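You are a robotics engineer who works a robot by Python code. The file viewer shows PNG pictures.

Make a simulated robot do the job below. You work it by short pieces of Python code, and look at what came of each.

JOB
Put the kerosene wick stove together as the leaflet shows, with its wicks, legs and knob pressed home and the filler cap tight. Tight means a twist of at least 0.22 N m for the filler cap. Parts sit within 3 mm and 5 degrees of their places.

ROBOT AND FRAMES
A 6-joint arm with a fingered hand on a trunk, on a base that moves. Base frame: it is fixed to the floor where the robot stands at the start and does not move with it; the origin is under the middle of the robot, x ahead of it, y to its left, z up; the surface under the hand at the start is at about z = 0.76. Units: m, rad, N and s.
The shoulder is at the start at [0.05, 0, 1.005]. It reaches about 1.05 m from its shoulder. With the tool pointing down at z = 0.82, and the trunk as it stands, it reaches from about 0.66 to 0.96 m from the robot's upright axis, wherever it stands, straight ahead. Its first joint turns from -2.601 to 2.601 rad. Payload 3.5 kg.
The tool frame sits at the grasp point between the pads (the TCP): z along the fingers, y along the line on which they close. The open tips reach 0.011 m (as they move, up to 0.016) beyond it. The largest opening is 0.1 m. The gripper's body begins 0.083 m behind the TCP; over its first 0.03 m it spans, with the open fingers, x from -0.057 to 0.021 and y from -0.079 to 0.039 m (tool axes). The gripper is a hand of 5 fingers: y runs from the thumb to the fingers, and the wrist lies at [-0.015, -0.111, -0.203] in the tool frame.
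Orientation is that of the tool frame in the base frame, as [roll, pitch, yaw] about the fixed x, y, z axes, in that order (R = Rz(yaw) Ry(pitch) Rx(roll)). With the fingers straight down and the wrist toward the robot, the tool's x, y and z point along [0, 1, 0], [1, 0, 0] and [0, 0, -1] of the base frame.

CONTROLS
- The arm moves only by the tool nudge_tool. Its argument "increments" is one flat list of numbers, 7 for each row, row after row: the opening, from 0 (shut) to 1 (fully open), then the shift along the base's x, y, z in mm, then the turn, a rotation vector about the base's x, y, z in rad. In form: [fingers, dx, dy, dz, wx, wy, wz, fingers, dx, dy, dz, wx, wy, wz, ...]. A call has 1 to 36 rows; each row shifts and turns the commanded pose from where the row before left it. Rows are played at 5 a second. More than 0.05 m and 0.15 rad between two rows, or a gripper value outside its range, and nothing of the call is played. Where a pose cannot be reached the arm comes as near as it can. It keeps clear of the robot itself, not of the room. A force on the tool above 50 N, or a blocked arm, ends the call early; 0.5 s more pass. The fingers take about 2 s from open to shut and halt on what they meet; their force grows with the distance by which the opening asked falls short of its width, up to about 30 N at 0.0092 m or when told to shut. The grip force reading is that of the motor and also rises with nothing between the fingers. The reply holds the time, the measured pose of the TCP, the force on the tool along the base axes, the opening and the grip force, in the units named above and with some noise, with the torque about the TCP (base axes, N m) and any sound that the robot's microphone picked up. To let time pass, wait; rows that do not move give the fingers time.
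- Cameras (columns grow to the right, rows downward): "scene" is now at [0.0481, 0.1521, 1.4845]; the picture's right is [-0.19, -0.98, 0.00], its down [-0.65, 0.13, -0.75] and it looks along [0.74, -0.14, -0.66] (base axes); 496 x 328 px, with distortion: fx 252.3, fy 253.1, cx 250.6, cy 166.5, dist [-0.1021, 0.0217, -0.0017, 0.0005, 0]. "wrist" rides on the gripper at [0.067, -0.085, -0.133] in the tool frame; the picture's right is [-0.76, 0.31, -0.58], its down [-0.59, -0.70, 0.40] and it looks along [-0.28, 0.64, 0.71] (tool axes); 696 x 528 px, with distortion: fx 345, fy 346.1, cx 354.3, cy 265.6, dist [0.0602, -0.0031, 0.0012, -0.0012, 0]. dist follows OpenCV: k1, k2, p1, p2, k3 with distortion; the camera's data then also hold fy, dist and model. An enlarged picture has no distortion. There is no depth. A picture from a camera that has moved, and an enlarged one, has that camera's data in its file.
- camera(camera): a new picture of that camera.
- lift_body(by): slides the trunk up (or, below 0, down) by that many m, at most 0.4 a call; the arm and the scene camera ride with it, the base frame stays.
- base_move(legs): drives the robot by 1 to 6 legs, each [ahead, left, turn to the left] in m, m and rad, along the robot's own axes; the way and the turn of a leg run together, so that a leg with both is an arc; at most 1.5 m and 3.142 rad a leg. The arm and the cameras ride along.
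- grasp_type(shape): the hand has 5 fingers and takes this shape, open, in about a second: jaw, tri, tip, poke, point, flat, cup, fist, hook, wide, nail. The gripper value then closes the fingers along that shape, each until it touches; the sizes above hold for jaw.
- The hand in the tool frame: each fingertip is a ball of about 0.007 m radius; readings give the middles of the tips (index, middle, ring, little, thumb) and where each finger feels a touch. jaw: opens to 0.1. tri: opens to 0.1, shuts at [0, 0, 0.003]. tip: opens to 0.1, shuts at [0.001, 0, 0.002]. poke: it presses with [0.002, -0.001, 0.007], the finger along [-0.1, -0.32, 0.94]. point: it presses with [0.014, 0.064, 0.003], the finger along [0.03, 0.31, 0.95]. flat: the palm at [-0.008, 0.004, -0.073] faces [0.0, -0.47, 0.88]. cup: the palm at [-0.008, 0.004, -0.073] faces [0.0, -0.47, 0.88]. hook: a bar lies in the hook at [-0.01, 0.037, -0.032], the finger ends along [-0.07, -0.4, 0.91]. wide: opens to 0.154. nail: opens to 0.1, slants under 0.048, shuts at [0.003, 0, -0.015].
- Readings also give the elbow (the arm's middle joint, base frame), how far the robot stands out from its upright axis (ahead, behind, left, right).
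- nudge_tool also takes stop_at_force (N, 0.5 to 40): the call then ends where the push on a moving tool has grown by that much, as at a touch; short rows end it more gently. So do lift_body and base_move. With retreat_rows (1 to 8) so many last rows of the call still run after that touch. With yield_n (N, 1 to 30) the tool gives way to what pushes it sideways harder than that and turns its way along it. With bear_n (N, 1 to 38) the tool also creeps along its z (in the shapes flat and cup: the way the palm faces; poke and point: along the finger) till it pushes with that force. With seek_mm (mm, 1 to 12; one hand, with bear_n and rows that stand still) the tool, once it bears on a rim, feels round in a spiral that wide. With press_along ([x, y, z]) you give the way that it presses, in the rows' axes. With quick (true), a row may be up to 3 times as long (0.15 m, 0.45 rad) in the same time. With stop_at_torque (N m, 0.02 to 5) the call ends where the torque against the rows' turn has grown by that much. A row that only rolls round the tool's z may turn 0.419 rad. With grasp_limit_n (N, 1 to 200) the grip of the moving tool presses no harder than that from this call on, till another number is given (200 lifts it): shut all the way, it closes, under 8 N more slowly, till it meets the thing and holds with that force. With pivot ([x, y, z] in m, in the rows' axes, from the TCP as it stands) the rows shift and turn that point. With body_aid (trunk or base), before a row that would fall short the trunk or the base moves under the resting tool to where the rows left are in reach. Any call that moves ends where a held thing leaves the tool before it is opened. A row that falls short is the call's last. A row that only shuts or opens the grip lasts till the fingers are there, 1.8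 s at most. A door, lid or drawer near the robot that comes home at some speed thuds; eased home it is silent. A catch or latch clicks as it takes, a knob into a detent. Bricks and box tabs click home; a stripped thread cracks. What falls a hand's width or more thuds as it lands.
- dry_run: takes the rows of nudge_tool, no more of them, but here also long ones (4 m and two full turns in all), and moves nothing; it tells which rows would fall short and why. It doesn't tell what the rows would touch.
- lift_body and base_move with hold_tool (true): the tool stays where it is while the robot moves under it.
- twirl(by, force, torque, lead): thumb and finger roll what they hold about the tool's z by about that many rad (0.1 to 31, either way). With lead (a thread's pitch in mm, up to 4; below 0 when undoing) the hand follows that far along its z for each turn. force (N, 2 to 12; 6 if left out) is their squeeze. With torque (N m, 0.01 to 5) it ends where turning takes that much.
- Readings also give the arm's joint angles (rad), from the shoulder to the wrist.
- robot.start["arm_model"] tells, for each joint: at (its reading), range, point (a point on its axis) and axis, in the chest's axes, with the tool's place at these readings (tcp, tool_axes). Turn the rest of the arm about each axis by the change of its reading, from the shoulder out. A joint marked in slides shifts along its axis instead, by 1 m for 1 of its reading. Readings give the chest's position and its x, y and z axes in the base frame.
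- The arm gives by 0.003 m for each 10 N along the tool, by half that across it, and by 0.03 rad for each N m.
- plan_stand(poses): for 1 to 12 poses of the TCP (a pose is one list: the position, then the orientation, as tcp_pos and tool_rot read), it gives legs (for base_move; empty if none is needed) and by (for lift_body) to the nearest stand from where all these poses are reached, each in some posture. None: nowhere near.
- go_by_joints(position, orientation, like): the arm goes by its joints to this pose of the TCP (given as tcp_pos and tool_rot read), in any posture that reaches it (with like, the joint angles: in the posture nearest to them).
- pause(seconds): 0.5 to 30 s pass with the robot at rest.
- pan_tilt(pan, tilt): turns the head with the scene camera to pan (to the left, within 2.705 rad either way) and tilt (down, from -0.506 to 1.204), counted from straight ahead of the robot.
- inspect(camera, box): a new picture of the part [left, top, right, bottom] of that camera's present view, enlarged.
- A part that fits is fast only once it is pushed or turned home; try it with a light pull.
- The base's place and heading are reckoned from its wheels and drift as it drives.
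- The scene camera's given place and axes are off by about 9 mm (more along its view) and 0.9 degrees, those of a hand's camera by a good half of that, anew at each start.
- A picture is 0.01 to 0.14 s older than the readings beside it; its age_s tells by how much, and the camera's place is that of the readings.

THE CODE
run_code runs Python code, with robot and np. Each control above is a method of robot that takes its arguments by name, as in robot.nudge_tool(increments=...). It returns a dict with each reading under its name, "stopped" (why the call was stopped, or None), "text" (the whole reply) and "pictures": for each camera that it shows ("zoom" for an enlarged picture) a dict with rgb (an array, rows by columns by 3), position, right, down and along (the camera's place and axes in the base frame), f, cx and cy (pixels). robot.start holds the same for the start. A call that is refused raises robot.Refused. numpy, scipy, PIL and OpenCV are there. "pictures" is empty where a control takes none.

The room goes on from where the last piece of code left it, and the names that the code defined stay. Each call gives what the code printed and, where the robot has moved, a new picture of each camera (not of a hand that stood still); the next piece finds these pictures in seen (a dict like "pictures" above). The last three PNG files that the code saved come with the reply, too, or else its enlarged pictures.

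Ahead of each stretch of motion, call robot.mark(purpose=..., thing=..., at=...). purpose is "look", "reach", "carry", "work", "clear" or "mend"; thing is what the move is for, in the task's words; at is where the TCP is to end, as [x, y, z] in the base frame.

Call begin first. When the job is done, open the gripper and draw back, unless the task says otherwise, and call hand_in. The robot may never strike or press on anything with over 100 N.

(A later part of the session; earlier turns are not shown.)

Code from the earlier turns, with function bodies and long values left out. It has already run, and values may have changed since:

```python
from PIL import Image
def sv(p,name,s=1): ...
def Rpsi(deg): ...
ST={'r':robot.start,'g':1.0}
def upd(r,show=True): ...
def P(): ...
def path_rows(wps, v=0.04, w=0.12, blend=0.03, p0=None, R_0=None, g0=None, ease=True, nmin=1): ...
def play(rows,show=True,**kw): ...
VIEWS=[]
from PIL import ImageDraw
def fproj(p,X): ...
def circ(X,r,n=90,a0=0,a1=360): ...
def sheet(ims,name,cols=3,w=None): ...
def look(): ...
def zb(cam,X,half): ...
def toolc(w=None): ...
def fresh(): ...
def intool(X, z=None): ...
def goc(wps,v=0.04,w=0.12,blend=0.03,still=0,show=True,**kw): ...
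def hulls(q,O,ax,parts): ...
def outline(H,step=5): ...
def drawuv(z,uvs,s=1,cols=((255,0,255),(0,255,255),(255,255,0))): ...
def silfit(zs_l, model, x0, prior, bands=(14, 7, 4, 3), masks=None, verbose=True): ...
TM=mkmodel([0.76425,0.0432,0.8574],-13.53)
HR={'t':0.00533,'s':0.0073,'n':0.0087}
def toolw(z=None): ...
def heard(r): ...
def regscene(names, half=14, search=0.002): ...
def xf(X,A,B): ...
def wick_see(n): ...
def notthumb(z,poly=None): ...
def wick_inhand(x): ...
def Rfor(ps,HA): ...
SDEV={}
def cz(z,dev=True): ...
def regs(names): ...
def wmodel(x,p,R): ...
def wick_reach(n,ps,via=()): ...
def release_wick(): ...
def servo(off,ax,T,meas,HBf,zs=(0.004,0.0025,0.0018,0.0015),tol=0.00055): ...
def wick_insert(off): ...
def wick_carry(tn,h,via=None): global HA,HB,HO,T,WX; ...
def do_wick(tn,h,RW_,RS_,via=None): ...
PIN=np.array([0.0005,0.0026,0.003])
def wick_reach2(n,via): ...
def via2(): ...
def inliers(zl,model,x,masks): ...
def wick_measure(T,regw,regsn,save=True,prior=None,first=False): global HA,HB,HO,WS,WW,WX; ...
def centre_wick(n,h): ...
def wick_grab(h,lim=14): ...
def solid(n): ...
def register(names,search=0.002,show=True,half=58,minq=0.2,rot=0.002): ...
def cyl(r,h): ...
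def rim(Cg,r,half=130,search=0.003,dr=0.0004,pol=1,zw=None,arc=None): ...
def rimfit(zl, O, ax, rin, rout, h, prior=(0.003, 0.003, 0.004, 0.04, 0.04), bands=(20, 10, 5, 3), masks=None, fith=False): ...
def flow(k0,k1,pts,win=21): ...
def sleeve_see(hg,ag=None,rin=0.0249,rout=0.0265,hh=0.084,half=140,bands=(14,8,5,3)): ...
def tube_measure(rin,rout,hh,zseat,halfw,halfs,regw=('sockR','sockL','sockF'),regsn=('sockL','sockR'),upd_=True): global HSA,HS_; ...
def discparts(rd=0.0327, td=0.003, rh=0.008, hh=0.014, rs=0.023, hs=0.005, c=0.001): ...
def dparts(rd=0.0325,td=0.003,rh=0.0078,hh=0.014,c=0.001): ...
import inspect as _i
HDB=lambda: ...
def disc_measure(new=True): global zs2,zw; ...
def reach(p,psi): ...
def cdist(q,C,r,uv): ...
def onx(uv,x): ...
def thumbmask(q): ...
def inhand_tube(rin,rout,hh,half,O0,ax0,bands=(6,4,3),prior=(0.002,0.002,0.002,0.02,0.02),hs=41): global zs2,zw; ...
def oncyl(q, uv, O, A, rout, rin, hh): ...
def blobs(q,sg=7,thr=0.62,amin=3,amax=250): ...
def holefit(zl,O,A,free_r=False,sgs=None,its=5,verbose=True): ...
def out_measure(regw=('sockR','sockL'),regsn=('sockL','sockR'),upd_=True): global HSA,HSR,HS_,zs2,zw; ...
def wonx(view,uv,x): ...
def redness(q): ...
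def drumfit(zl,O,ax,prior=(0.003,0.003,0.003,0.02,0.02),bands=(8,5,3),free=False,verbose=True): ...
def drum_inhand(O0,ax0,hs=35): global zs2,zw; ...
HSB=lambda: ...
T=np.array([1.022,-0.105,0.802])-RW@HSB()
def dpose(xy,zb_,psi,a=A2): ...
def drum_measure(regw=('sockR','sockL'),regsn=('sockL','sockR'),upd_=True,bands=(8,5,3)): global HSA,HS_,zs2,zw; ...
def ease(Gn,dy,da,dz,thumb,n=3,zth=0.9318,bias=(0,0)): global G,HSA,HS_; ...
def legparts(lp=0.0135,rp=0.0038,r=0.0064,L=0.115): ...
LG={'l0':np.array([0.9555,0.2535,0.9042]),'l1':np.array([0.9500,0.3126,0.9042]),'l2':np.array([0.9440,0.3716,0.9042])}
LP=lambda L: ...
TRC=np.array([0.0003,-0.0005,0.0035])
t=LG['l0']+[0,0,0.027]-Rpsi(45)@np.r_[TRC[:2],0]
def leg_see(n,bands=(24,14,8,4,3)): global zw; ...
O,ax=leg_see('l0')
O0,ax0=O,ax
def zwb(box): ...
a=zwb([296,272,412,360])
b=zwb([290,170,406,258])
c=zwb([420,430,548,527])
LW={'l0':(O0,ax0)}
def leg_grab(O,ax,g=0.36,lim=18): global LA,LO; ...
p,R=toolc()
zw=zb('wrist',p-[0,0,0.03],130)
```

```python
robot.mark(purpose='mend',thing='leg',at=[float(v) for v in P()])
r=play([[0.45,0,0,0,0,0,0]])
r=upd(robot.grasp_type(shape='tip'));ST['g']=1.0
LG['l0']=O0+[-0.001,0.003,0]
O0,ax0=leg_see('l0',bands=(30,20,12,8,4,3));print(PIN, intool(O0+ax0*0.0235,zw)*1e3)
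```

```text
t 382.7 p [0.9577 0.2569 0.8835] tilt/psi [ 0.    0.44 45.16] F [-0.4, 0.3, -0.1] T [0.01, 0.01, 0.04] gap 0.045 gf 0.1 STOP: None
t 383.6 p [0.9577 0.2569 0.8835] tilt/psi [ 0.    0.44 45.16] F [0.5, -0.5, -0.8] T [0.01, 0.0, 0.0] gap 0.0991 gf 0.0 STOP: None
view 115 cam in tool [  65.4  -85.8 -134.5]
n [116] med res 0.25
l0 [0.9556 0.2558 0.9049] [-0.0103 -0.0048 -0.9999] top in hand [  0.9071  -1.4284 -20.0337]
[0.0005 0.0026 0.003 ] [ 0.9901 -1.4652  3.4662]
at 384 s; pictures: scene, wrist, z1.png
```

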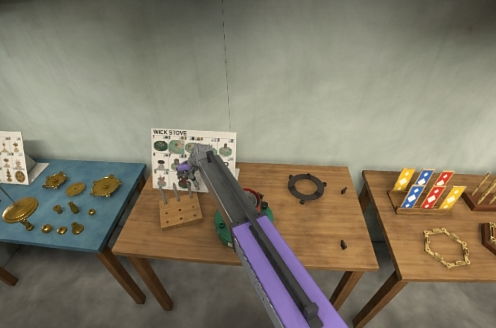

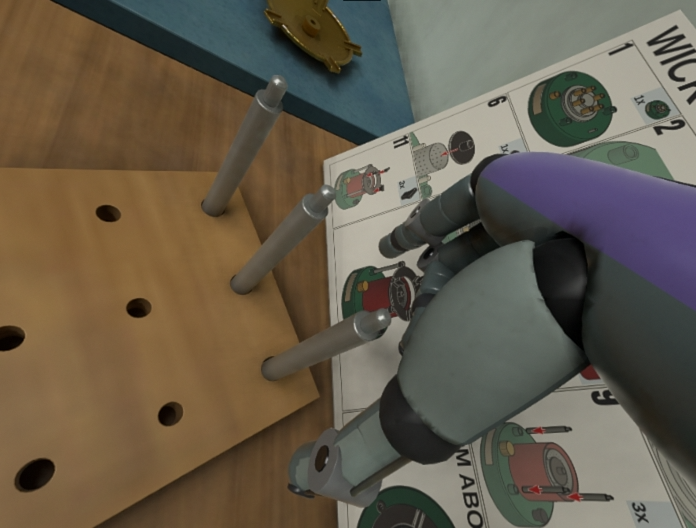

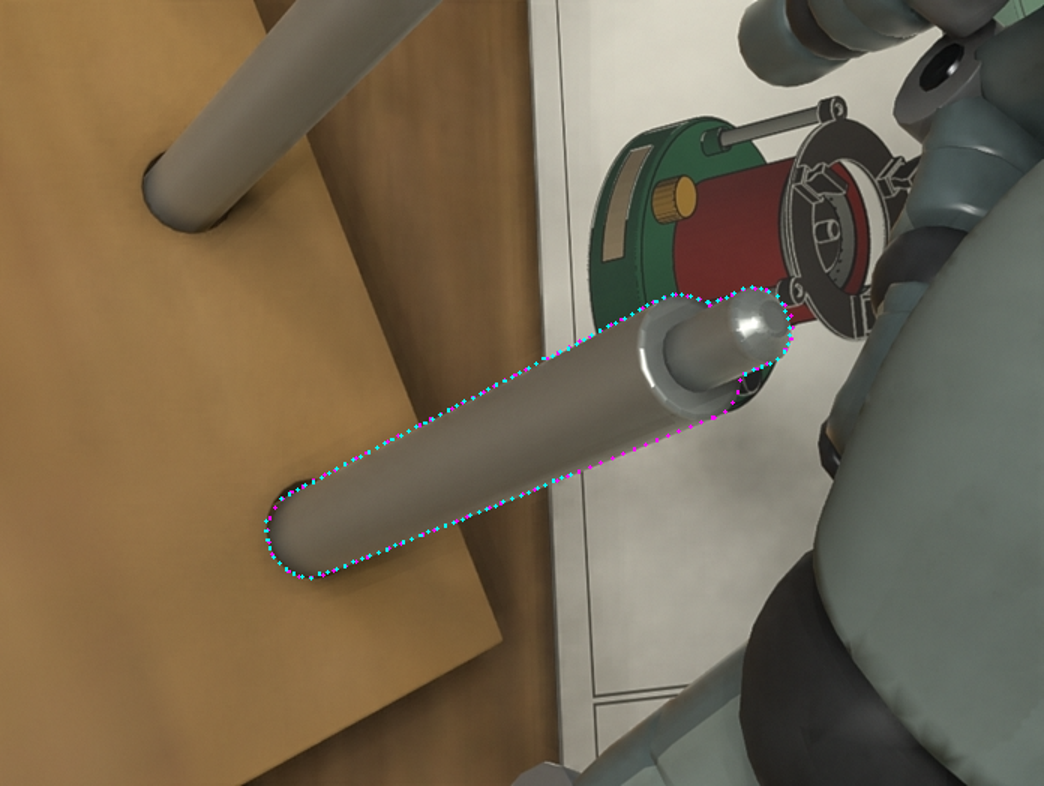

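```python
PINL=np.array([0.0006,0.0018,0.0033])
p,R=toolc();d=R@np.array([0.0004,-0.003,0])*1e3
robot.mark(purpose='reach',thing='leg',at=[float(v) for v in p+d/1e3])
r=play([[0.6,*(d*0.6),0,0,0],[0.3,*(d*0.4),0,0,0]]+[[0]*7]*3,grasp_limit_n=16);print(r['fingertips'],r.get('touch'))
def leg_inhand(L,O,a,prior=(0.0015,0.0015,0.001,0.03,0.03,1e-6),bands=(24,14,8,4,3),half=130):
    global zw
    V=look();p,R=toolw();zw=zb('wrist',p+R@(O+a*0.05),half)
    def md(x):
        d=np.array([x[3],x[4],1.]);d/=np.linalg.norm(d);return p+R@x[:3],R@d,LP(x[5])
    x,im=silfit([zw],md,[*O,a[0]/a[2],a[1]/a[2],L],prior,bands=bands,masks=[notthumb(zw)]);im[0].resize((1044,786)).save('z1.png')
    d=np.array([x[3],x[4],1.]);d/=np.linalg.norm(d);print('top',x[:3]*1e3,'axis',d,'L',x[5],'pinch',(x[:3]+d*(0.0033-x[2]))*1e3);return x[:3],d,x[5]
LO,LA,_=leg_inhand(0.117,np.array([0.0006,0.0018,-0.020]),np.array([0,0,1.]))
```

```text
t 388.7 p [0.9563 0.2544 0.8853] tilt/psi [ 0.    0.38 45.16] F [0.4, 0.2, -0.4] T [0.0, 0.02, 0.01] gap 0.0105 gf 15.7 STOP: None
[[0.0038, 0.0118, 0.0037], [-0.0078, -0.0169, -0.0466], [-0.0228, -0.0195, -0.0529], [-0.031, -0.0172, -0.0618], [-0.0007, -0.0099, 0.0023]] [[0.0007, 0.0077, 0.0029], None, None, None, [-0.0006, -0.0053, 0.002]]
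view 116 cam in tool [  66.6  -85.3 -132.7]
n [116] med res 0.26
top [  0.8868   1.9474 -19.8072] axis [ 0.0016 -0.0061  1.    ] L 0.11700000017758846 pinch [0.923  1.8056 3.2995]
at 389 s; pictures: scene, wrist, z1.png
```

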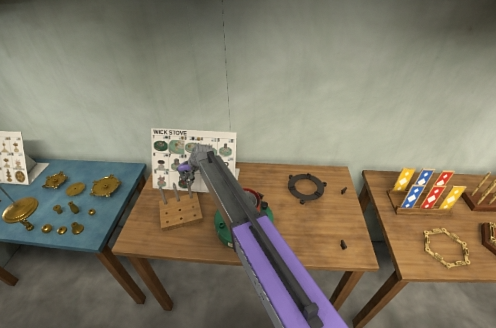

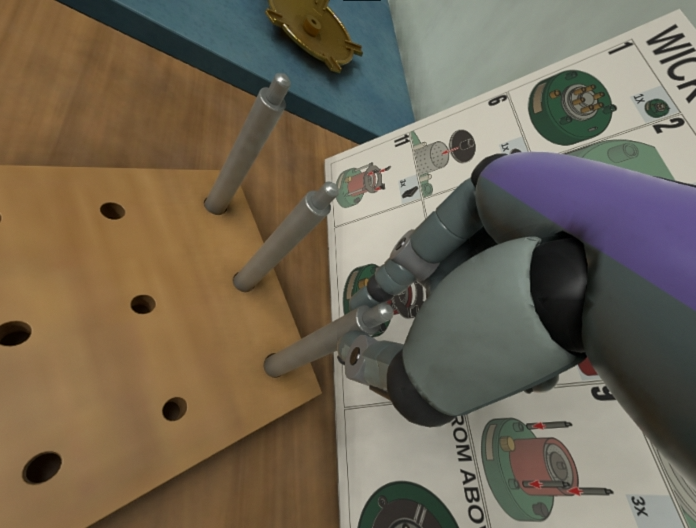

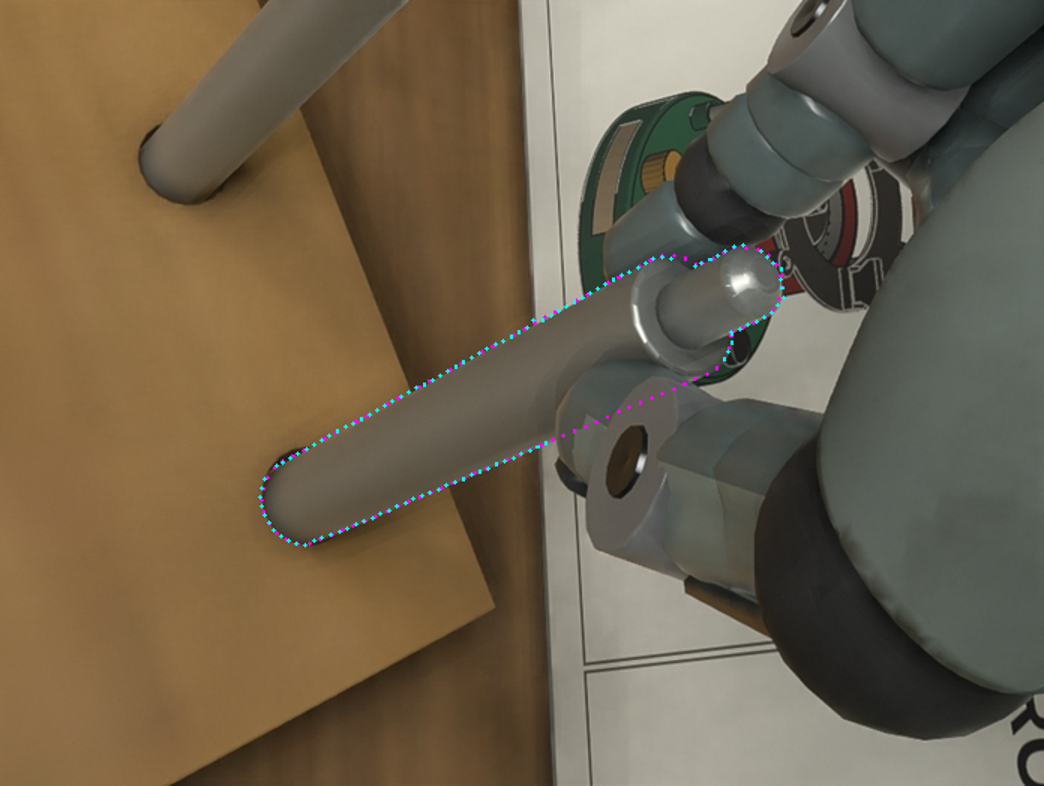

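```python
LL=0.140
def leg_carry(sn,psi,via,gap=0.012):
    global T
    T=np.r_[TM[sn][:2],0.8387]
    robot.mark(purpose='carry',thing='leg',at=[float(T[0]),float(T[1]),0.94])
    p,R=fresh();RW=Rfor(psi,LA);t=T+[0,0,gap]-RW@(LO+LA*LL)
    rows=[[0,0,0,3,0,0,0],[0,0,0,9,0,0,0],[0,0,0,16,0,0,0]]
    rows+=path_rows([(p+[0,0,0.048],R,0)]+via(p,t)+[(t+[0,0,0.014],RW,0),(t,RW,0)],v=0.036,w=0.11,blend=0.015,p0=p+[0,0,0.028],R_0=R,g0=0)+[[0]*7]
    r=play(rows);print(r['fingertips'][0],r['fingertips'][4],r.get('touch'));return r
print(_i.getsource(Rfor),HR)
r=leg_carry('sockF',90,lambda p,t:[((0.925,0.18,0.978),58,0),((t[0]+0.012,t[1]+0.03,0.988),86,0)])
V=look();rims=register(['sockR','sockL','~sockF'],search=0.004,minq=0.15,rot=0.003);regs(['sockL','sockR'])
p,R=toolw();zw=zb('wrist',p+R@(LO+LA*0.06),130);zs2=zb('scene',p-[0,0,0.01],25);zk=zb('wrist',T,58)
sheet([drawuv(cz(zw),[outline(hulls(cz(zw),p+R@LO,R@LA,LP(LL)),6),fproj(cz(zw),circ(T,0.0073,30))]),Image.fromarray(zk['rgb']),drawuv(cz(zs2),[outline(hulls(cz(zs2),p+R@LO,R@LA,LP(LL)),6)])],'z1.png',cols=2)
```

```text
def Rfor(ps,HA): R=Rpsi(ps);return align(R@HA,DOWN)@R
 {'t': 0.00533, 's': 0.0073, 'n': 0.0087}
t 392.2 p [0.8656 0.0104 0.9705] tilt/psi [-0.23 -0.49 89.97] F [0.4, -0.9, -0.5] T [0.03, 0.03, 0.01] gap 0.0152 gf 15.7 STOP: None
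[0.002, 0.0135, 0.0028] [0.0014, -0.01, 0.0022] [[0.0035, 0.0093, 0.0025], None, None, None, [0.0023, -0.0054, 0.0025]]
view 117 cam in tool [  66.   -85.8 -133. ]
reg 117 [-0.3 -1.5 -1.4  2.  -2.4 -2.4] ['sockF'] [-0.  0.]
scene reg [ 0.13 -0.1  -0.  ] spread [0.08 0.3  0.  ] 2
at 392 s; pictures: scene, wrist, z1.png
```

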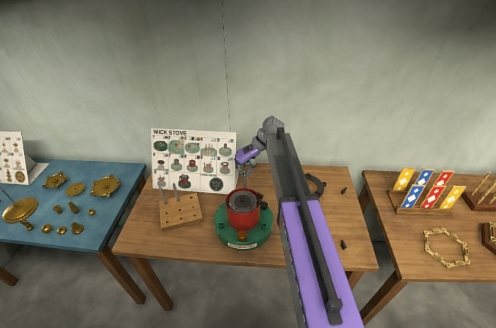

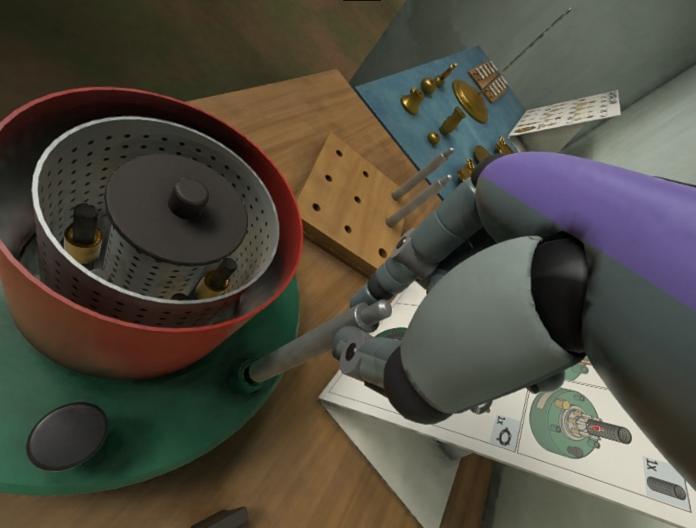

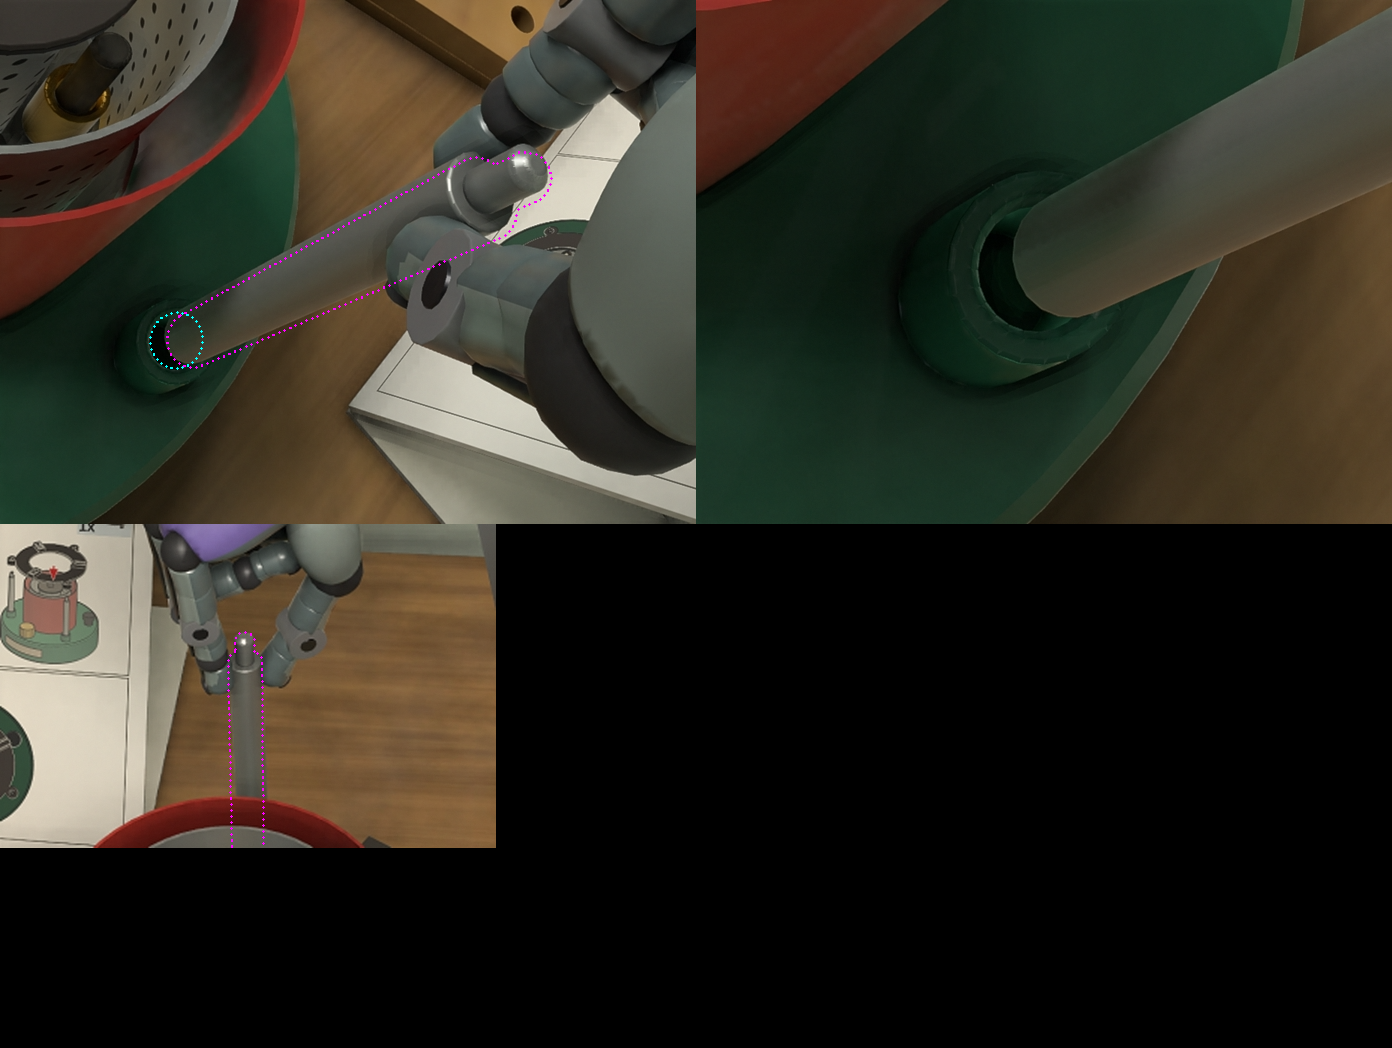

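```python
def leg_measure(sn,regw,regsn=('sockL','sockR'),new=True,freeL=False,bands=(16,9,5,3),hide=None):
    global LO,LA,LL,zw,zs2,zk
    if new: V=look();register(regw,search=0.004,minq=0.15,rot=0.003);regs(list(regsn))
    p,R=toolw();zw=zb('wrist',p+R@(LO+LA*0.06),110);zs2=zb('scene',p-[0,0,0.045],30);zk=zb('wrist',T,58);qs=cz(zs2)
    v0=fproj(qs,p-[0,0,0.016])[0][1]+4;v1=fproj(qs,(p+R@(LO+LA*(LL-0.004))) if hide is None else np.r_[T[:2],hide])[0][1]
    def md(x):
        d=np.array([x[3],x[4],1.]);d/=np.linalg.norm(d);m=(p+R@x[:3],R@d,LP(x[5]));return [m,(m[0]+[0,x[6],0],m[1],m[2]),m]
    x,ims=silfit([zw,zs2,zk],md,[*LO,LA[0]/LA[2],LA[1]/LA[2],LL,0],(0.0015,0.001,0.001,0.04,0.04,0.01 if freeL else 1e-6,0.001),bands=bands,masks=[notthumb(zw),lambda e:(e[:,1]>v0)&(e[:,1]<v1),notthumb(zk)])
    d=np.array([x[3],x[4],1.]);d/=np.linalg.norm(d);LO,LA,LL=x[:3].copy(),d,x[5];off=p+R@(LO+LA*LL)-T
    print('top',(LO*1e3).round(2),'axis',d,'L',round(LL,4),'scene dy',round(x[6]*1e3,2),'| foot-socket',(off*1e3).round(2),'world axis',R@d)
    dd=ImageDraw.Draw(ims[2])
    for u,v in fproj(cz(zk),np.vstack([circ(TM[sn],0.0073,40),circ(np.r_[T[:2],0.8205],0.011,40)])): dd.ellipse([u-1,v-1,u+1,v+1],fill='yellow')
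    sheet([ims[0],ims[2],ims[1]],'z1.png',cols=3) if False else sheet([ims[0].resize((660,497)),ims[2].resize((660,497)),ims[1].resize((660,431))],'z1.png')
    return off,R@d
off,ax=leg_measure('sockF',None,new=False,freeL=True,hide=0.897)
```

```text
n [153, 25, 152] med res 0.24
top [  1.88   2.67 -19.83] axis [ 0.0162 -0.025   0.9996] L 0.1332 scene dy 0.06 | foot-socket [-2.18 -3.59 17.48] world axis [-0.0095 -0.0137 -0.9999]
at 392 s; pictures: z1.png
```

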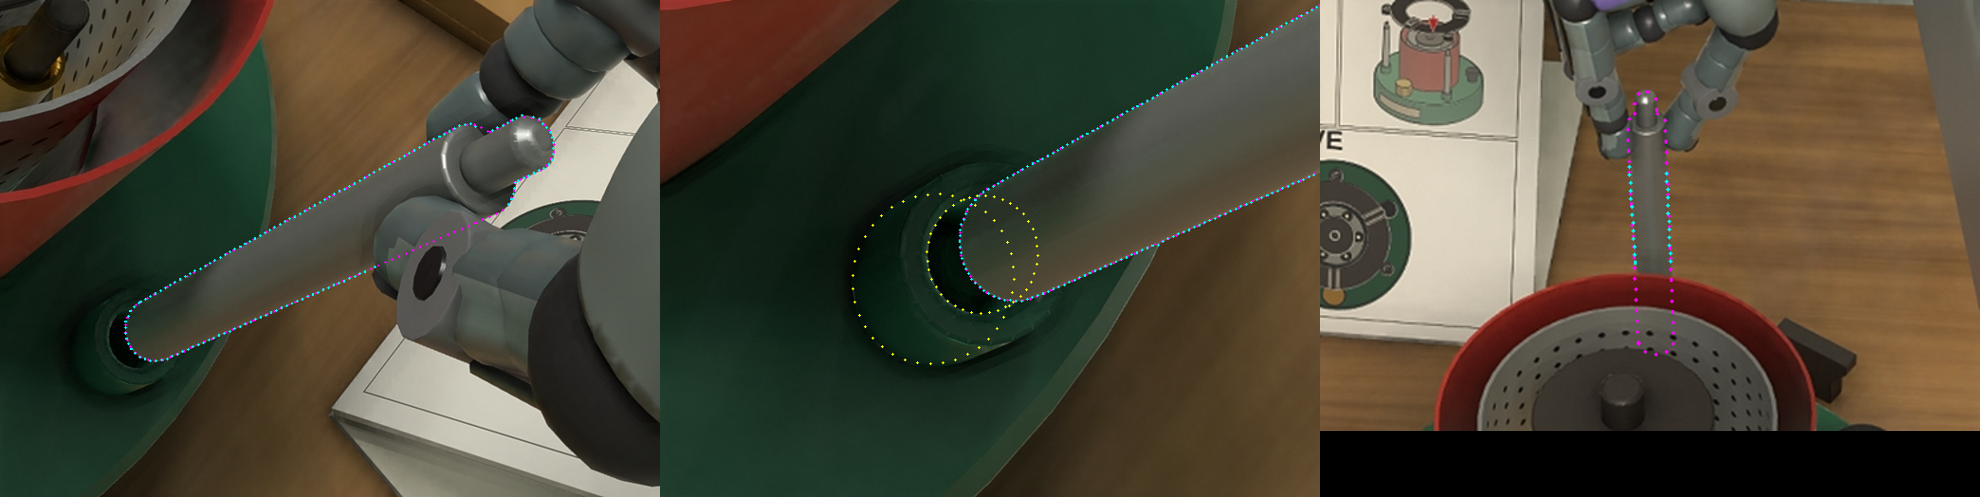

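```python
off,ok=servo(off,ax,T,lambda:leg_measure('sockF',['~sockF'],hide=0.89,bands=(12,7,4,3)),lambda:LO+LA*LL,zs=(0.0035,),tol=0.0007);print(ok)
```

```text
move [  0.81   1.34 -13.97]
view 118 cam in tool [  66.8  -84.2 -132.6]
reg 118 [ 0.4 -2.  -1.4  1.2 -3.5 -3. ] ['sockF'] [-0.  0.]
scene reg [ 0.12 -0.1  -0.  ] spread [0.07 0.26 0.  ] 2
n [151, 20, 156] med res 0.24
top [  1.85   2.7  -19.87] axis [ 0.0179 -0.0255  0.9995] L 0.1332 scene dy -0.13 | foot-socket [-1.14 -0.48  3.13] world axis [ 0.0008 -0.     -1.    ]
False
at 394 s; pictures: scene, wrist, z1.png
```

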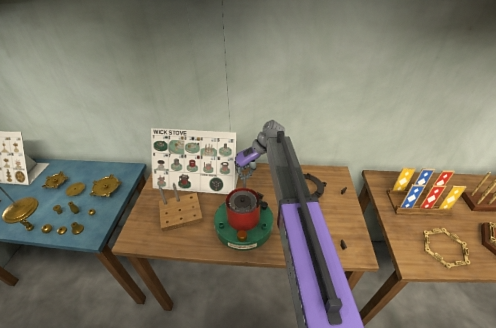

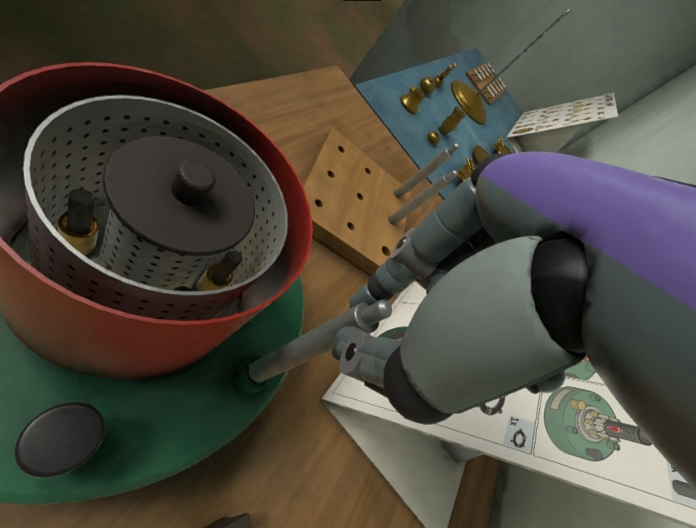

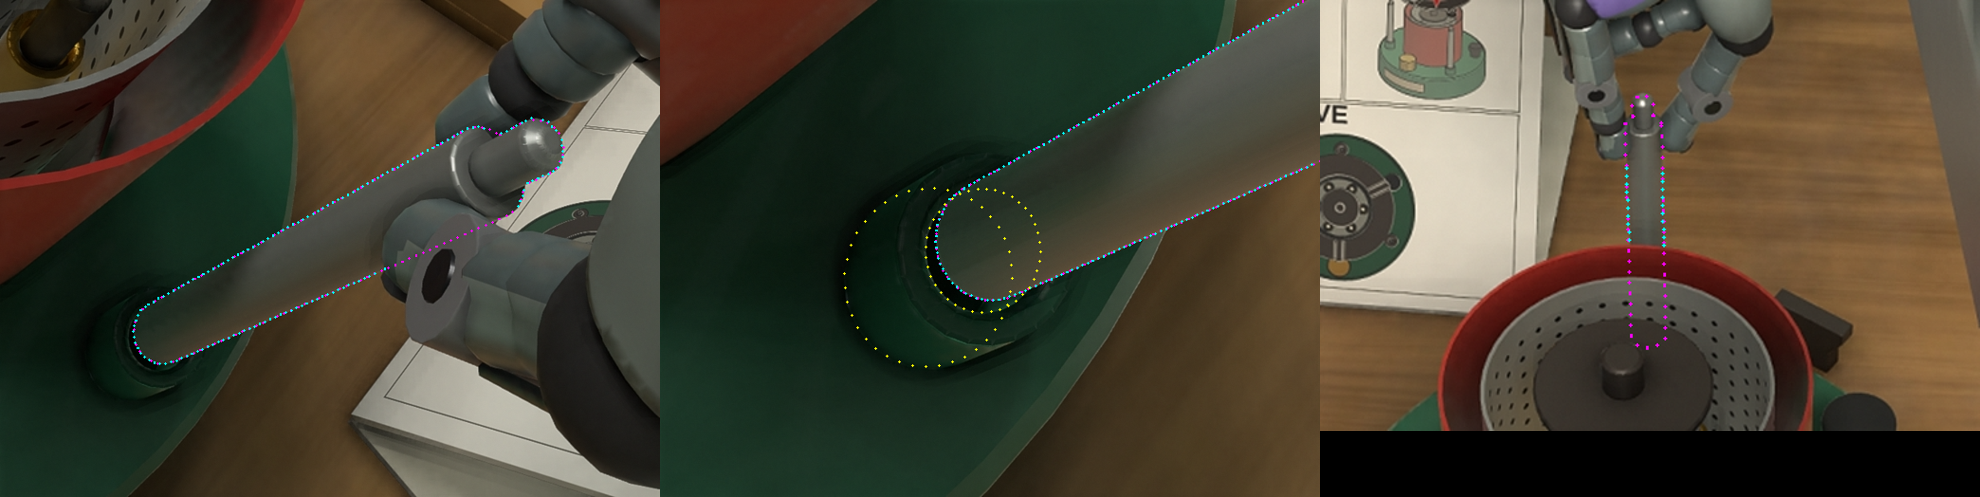

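```python
def leg_insert(off,F=6):
    robot.mark(purpose='work',thing='leg',at=[float(v) for v in P()+[0,0,-0.017-off[2]]])
    z0=fresh()[0][2];c=-off[:2]*1e3*0.85
    n0=int(np.ceil((off[2]+0.001)/0.0015))
    r=play([[0,c[0],c[1],-0.5,0,0,0]]+[[0,0,0,-1.5,0,0,0]]*n0+[[0,0,0,-2.5,0,0,0]]*9,stop_at_force=F);dz=(z0-fresh()[0][2]-off[2])*1e3
    print('depth',round(dz,1),heard(r),r.get('touch'));return r,dz
r,dz=leg_insert(off)
o2,ax=leg_measure.__call__('sockF',['~sockF'],hide=0.89,bands=(4,3)) if dz<3 else (None,None)
if dz>=3:
    V=look();zk=zb('wrist',T+[0,0,0.04],110);sv(zk,'z1.png',1.5)
```

```text
t 396.9 p [0.866  0.0125 0.9343] tilt/psi [-0.75 -1.24 89.92] F [-1.9, 1.0, 2.7] T [0.02, 0.0, 0.02] gap 0.0173 gf 15.8 STOP: stopped in row 13: the force on the tool changed by as much as was asked; the commanded pose now lies on the row's line, as far along as the tool got
depth 19.0 ['heard: snap'] [[0.0023, 0.0089, 0.0035], None, None, None, [0.0012, -0.0038, 0.0014]]
view 119 cam in tool [  65.5  -87.  -132.6]
at 397 s; pictures: scene, wrist, z1.png
```

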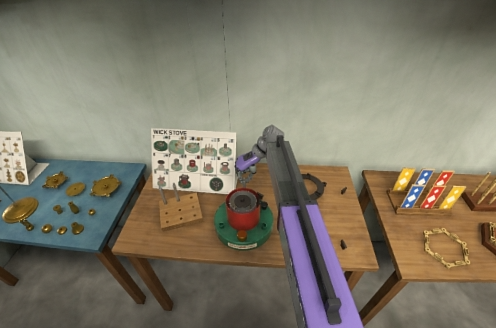

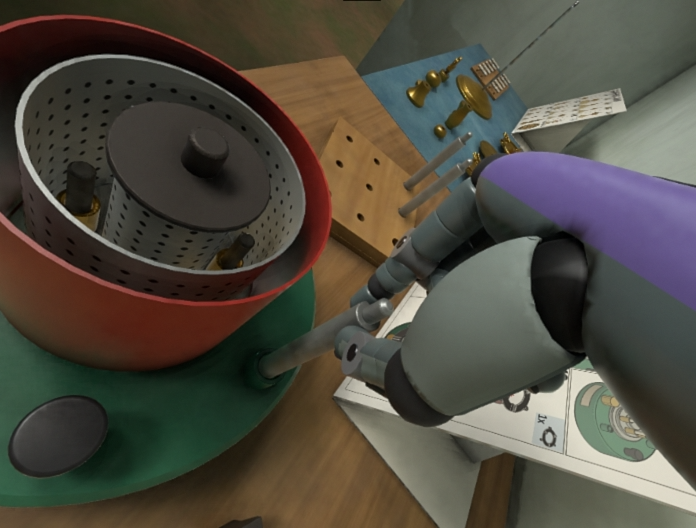

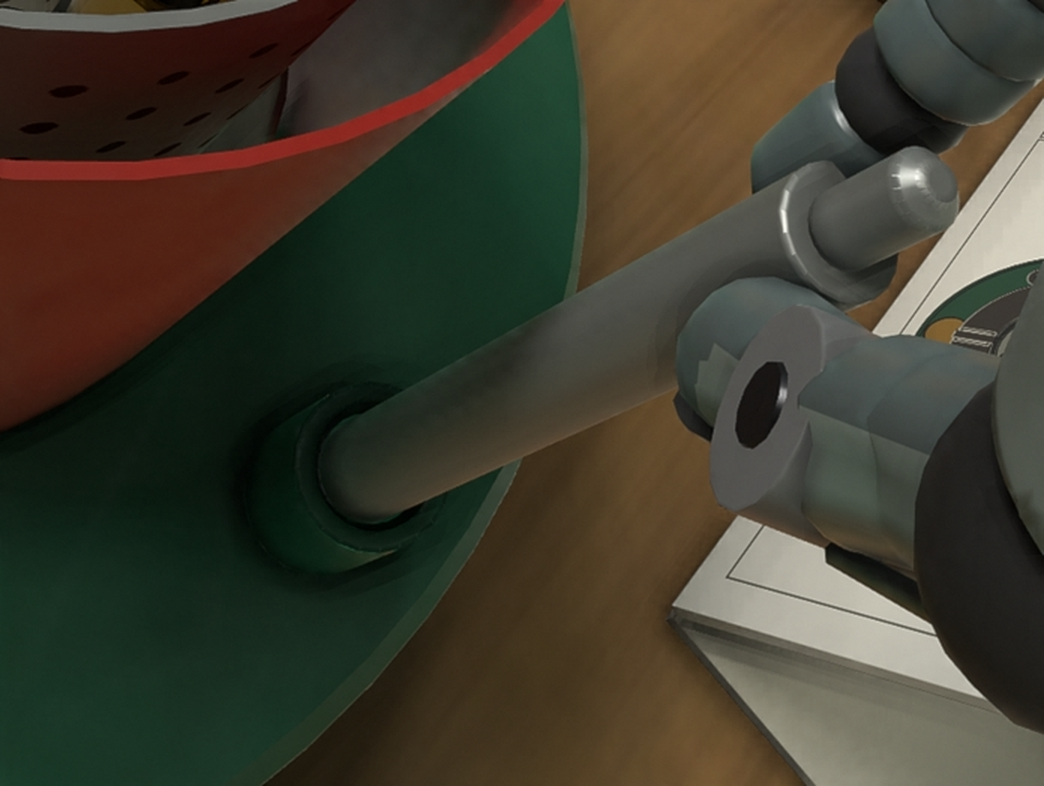

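```python
def leg_release():
    robot.mark(purpose='clear',thing='leg',at=[float(v) for v in P()+[0,0,0.04]])
    r=play([[0.34,0,0,0,0,0,0]],show=False);print('gap',r['finger_gap'],r['ft_force']);return fresh()
def leg_reach(n,via):
    W=LW[n][0];LG[n]=W.copy();t=W+[0,0,0.022]-Rpsi(45)@np.r_[PINL[:2],0]
    robot.mark(purpose='reach',thing='leg',at=[float(t[0]),float(t[1]),0.885])
    return goc(via+[(t+[-0.004,-0.008,0.022],45,0.38),(t,45,0.38)],v=0.04,w=0.12,blend=0.015,still=1)
p,R=leg_release()
r=leg_reach('l1',[(p+[0,0,0.042],R,0.38),((0.90,0.14,0.982),68,0.38)])
O,ax=leg_see('l1',bands=(30,20,12,8,4,3))
```

```text
gap 0.0374 [0.4, -0.4, 1.2]
t 402.1 p [0.9505 0.3139 0.9285] tilt/psi [ 0.23  0.09 45.16] F [0.3, 0.3, 0.0] T [0.02, 0.0, 0.0] gap 0.0402 gf 0.0 STOP: None
   cam-based [0.9501 0.3151 0.9285] [ 0.12  0.07 45.12] err mm [1.2 0.3 0.7]
view 120 cam in tool [  67.   -84.5 -132.9]
n [98] med res 0.3
l1 [0.9489 0.3156 0.9057] [-0.0071 -0.0051 -1.    ] top in hand [ 1.1827 -0.4165 22.8279]
at 402 s; pictures: scene, wrist, z1.png
```

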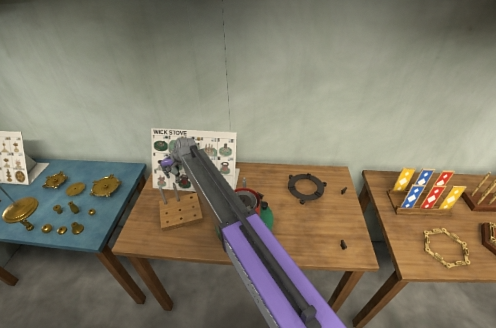

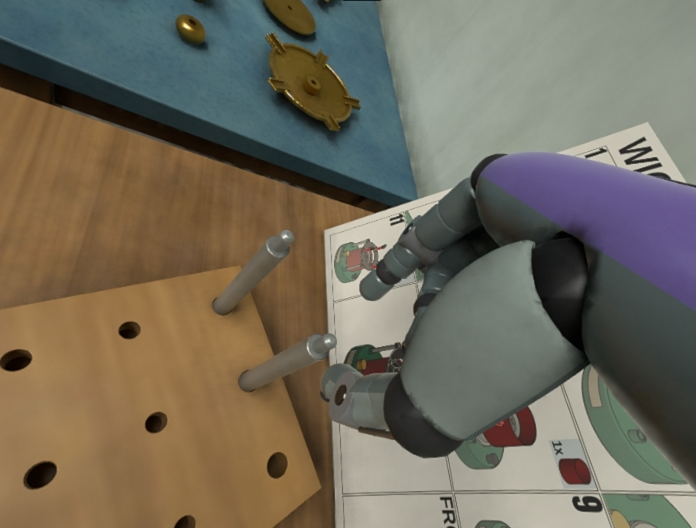

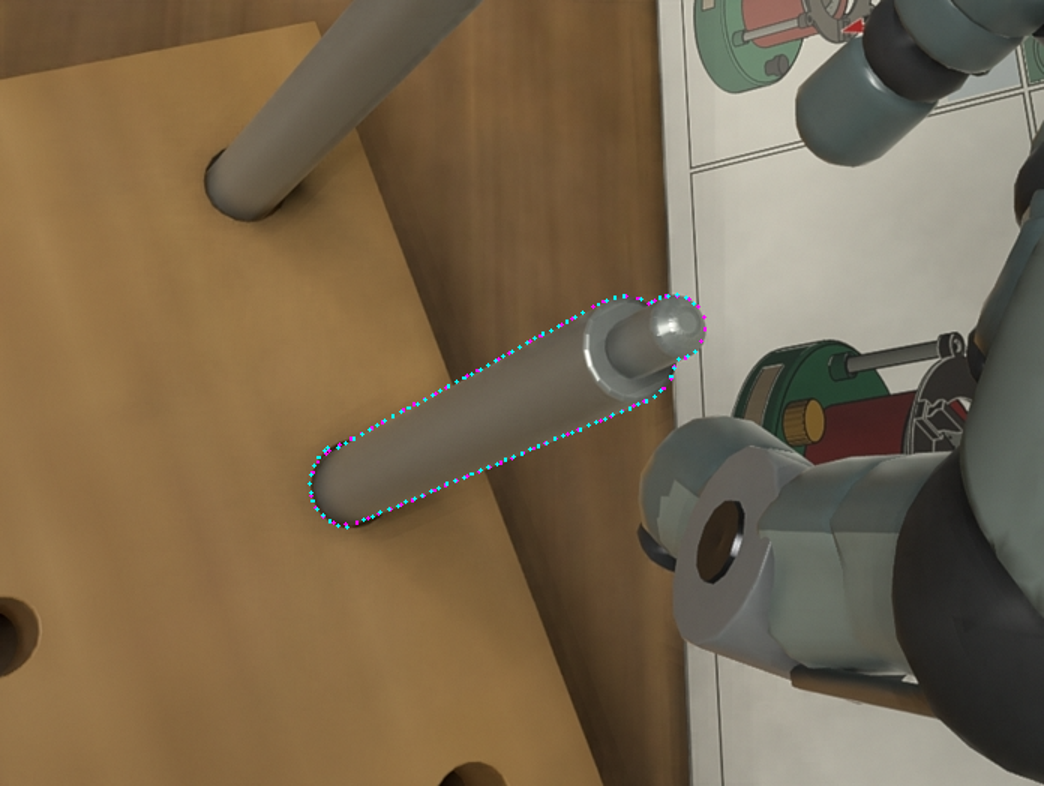

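```python
PINL=np.array([0.0002,0.0018,0.0033])
def leg_grab(n,O,ax):
    global LO,LA
    RW=Rpsi(45);t=O+ax*0.0232-RW@PINL
    r=goc([(t+[0,0,0.022],RW,0.34),(t,RW,0.28)],v=0.014,blend=0.008,still=1)
    LG[n]=O.copy();O,ax=leg_see(n,bands=(14,8,4,3));h=intool(O+ax*0.0232,zw);print('grip point',h*1e3)
    p,R=toolc();d=R@np.r_[h[:2]-PINL[:2],0]*1e3
    if abs(h[0]-PINL[0])<0.0009 and abs(h[1]-PINL[1])<0.0016: d*=0
    rows=([[0.22,*d,0,0,0]] if np.any(d) else [])+[[0]*7]*3
    r=play(rows,grasp_limit_n=16);print(d,r['fingertips'][0],r['fingertips'][4],r.get('touch'))
    LO,LA,_=leg_inhand(0.117,np.array([0.0006,0.0018,-0.020]),np.array([0,0,1.]));return r
r=leg_grab('l1',O,ax)
```

```text
t 403.8 p [0.9469 0.3118 0.8862] tilt/psi [ 0.23 -0.03 45.16] F [-0.2, 0.9, 1.3] T [-0.01, 0.0, 0.01] gap 0.0283 gf 0.1 STOP: None
   cam-based [0.9482 0.3136 0.8853] [ 0.14  0.   45.21] err mm [ 0.7 -0.5 -0.5]
view 121 cam in tool [  66.   -82.8 -132.1]
n [120] med res 0.26
l1 [0.9497 0.3169 0.9045] [-0.0128 -0.0056 -0.9999] top in hand [  1.2988   3.3829 -19.1206]
grip point [1.3608 3.0837 4.0774]
t 406.0 p [0.949  0.3136 0.8847] tilt/psi [ 0.23  0.09 45.16] F [0.0, -0.3, -0.3] T [0.0, 0.0, 0.05] gap 0.0088 gf 15.2 STOP: None
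[0.0805 1.7288 0.0028] [0.0034, 0.0112, 0.003] [-0.0002, -0.0106, 0.003] [[0.0016, 0.0081, 0.003], None, None, None, [-0.0005, -0.0058, 0.0025]]
view 122 cam in tool [  66.4  -83.9 -134.2]
n [116] med res 0.26
top [  0.184    1.7653 -19.4886] axis [ 0.0009 -0.0095  1.    ] L 0.11700000019193975 pinch [0.2042 1.5482 3.299 ]
at 406 s; pictures: scene, wrist, z1.png
```

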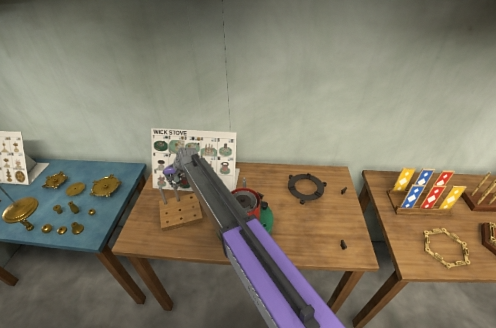

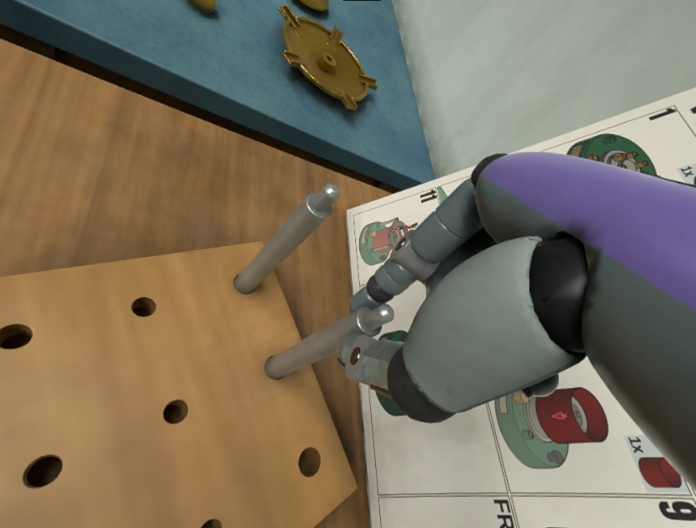

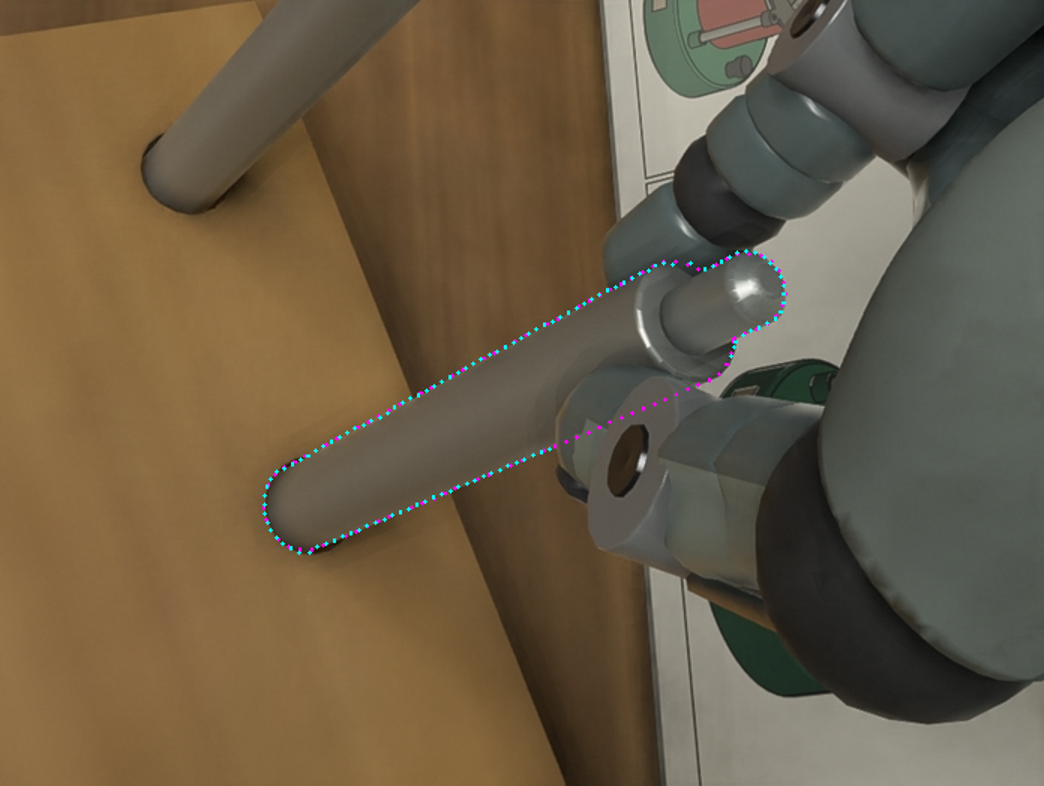

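```python
LL=0.1332;LO=LO+[0.0008,0.0007,0];LA=np.array([0.013,-0.025,1.]);LA/=np.linalg.norm(LA)
r=leg_carry('sockL',80,lambda p,t:[((0.89,0.27,0.965),55,0),((t[0]+0.025,t[1]+0.028,0.982),76,0)],gap=0.011)
off,ax=leg_measure('sockL',['~sockL'],regsn=('sockR',))
```

```text
t 409.4 p [0.7402 0.1297 0.9627] tilt/psi [-0.92 -1.41 79.5 ] F [-0.5, -0.1, -0.9] T [-0.01, 0.0, -0.01] gap 0.0045 gf 16.1 STOP: None
[0.0013, 0.0097, 0.0022] [0.0013, -0.0117, 0.0031] [[0.0019, 0.0054, 0.0025], None, None, None, [0.0032, -0.0072, 0.0039]]
view 123 cam in tool [  65.7  -85.2 -132.4]
reg 123 [ 1.  -1.9 -1.1  1.5 -4.5 -3.3] ['sockL'] [0. 0.]
numpy/_core/fromnumeric.py:3860: RuntimeWarning: Mean of empty slice.
  return _methods._mean(a, axis=axis, dtype=dtype,
numpy/_core/_methods.py:144: RuntimeWarning: invalid value encountered in scalar divide
  ret = ret.dtype.type(ret / rcount)
numpy/_core/_methods.py:222: RuntimeWarning: Degrees of freedom <= 0 for slice
  ret = _var(a, axis=axis, dtype=dtype, out=out, ddof=ddof,
numpy/_core/_methods.py:180: RuntimeWarning: invalid value encountered in divide
  arrmean = um.true_divide(arrmean, div, out=arrmean,
numpy/_core/_methods.py:214: RuntimeWarning: invalid value encountered in scalar divide
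  ret = ret.dtype.type(ret / rcount)
scene reg nan spread nan 0
Traceback (most recent call last):
  File "code169", line 3, in <module>
    off,ax=leg_measure('sockL',['~sockL'],regsn=('sockR',))
           ~~~~~~~~~~~^^^^^^^^^^^^^^^^^^^^^^^^^^^^^^^^^^^^^
  File "code164", line 4, in leg_measure
    p,R=toolw();zw=zb('wrist',p+R@(LO+LA*0.06),110);zs2=zb('scene',p-[0,0,0.045],30);zk=zb('wrist',T,58);qs=cz(zs2)
                                                        ~~^^^^^^^^^^^^^^^^^^^^^^^^^^
  File "code18", line 13, in zb
    box=[int(round(u-half)),int(round(v-hh)),int(round(u+half)),int(round(v+hh))]
             ~~~~~^^^^^^^^
ValueError: cannot convert float NaN to integer
at 409 s; pictures: scene, wrist, 1705_zoom.png, 1706_zoom.png, 1707_zoom.png
```

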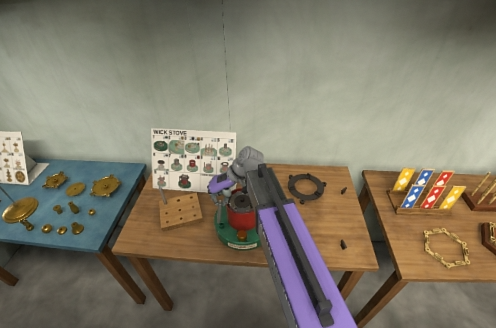

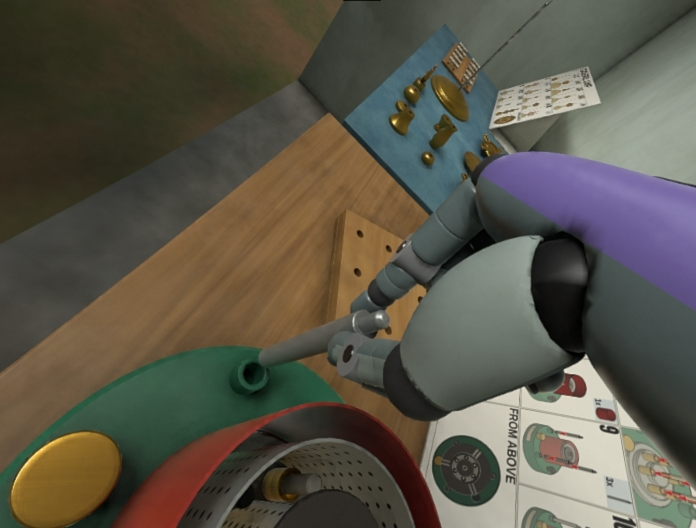

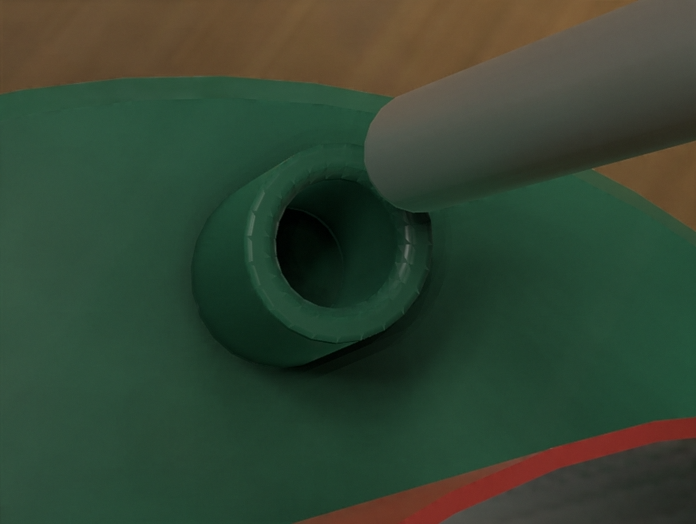

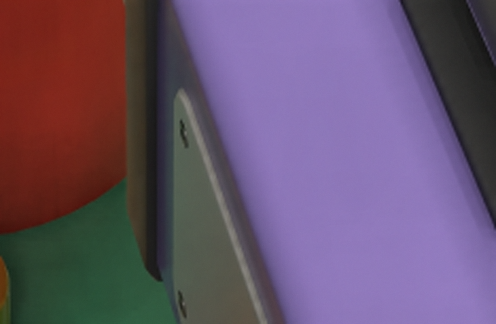

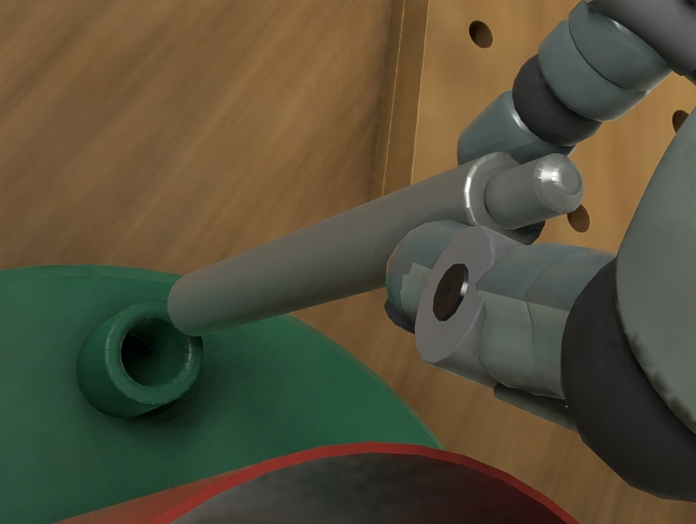

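```python
def regs(names):
    k=len(VIEWS)-1;SDEV.pop(k,None)
    ds=regscene(names) if len(names) else []
    if len(ds)==0 or np.abs(np.median(ds,0)).max()>0.0012: SDEV[k]=np.array([0.0001,-0.00005,0]);print('scene reg: default')
    else: SDEV[k]=-np.median(ds,0);print('scene reg',(SDEV[k]*1e3).round(2),len(ds))
regs([])
LO=np.array([0.0015,-0.002,-0.0197]);LA=np.array([0.01,0.07,1.]);LA/=np.linalg.norm(LA)
off,ax=leg_measure('sockL',None,new=False,bands=(30,20,12,7,4,3))
```

```text
scene reg: default
n [126, 39, 123] med res 0.24
top [  0.67  -1.92 -18.35] axis [0.016  0.0952 0.9953] L 0.1332 scene dy -0.17 | foot-socket [2.72 9.92 8.86] world axis [ 0.0243  0.1218 -0.9923]
at 409 s; pictures: z1.png
```

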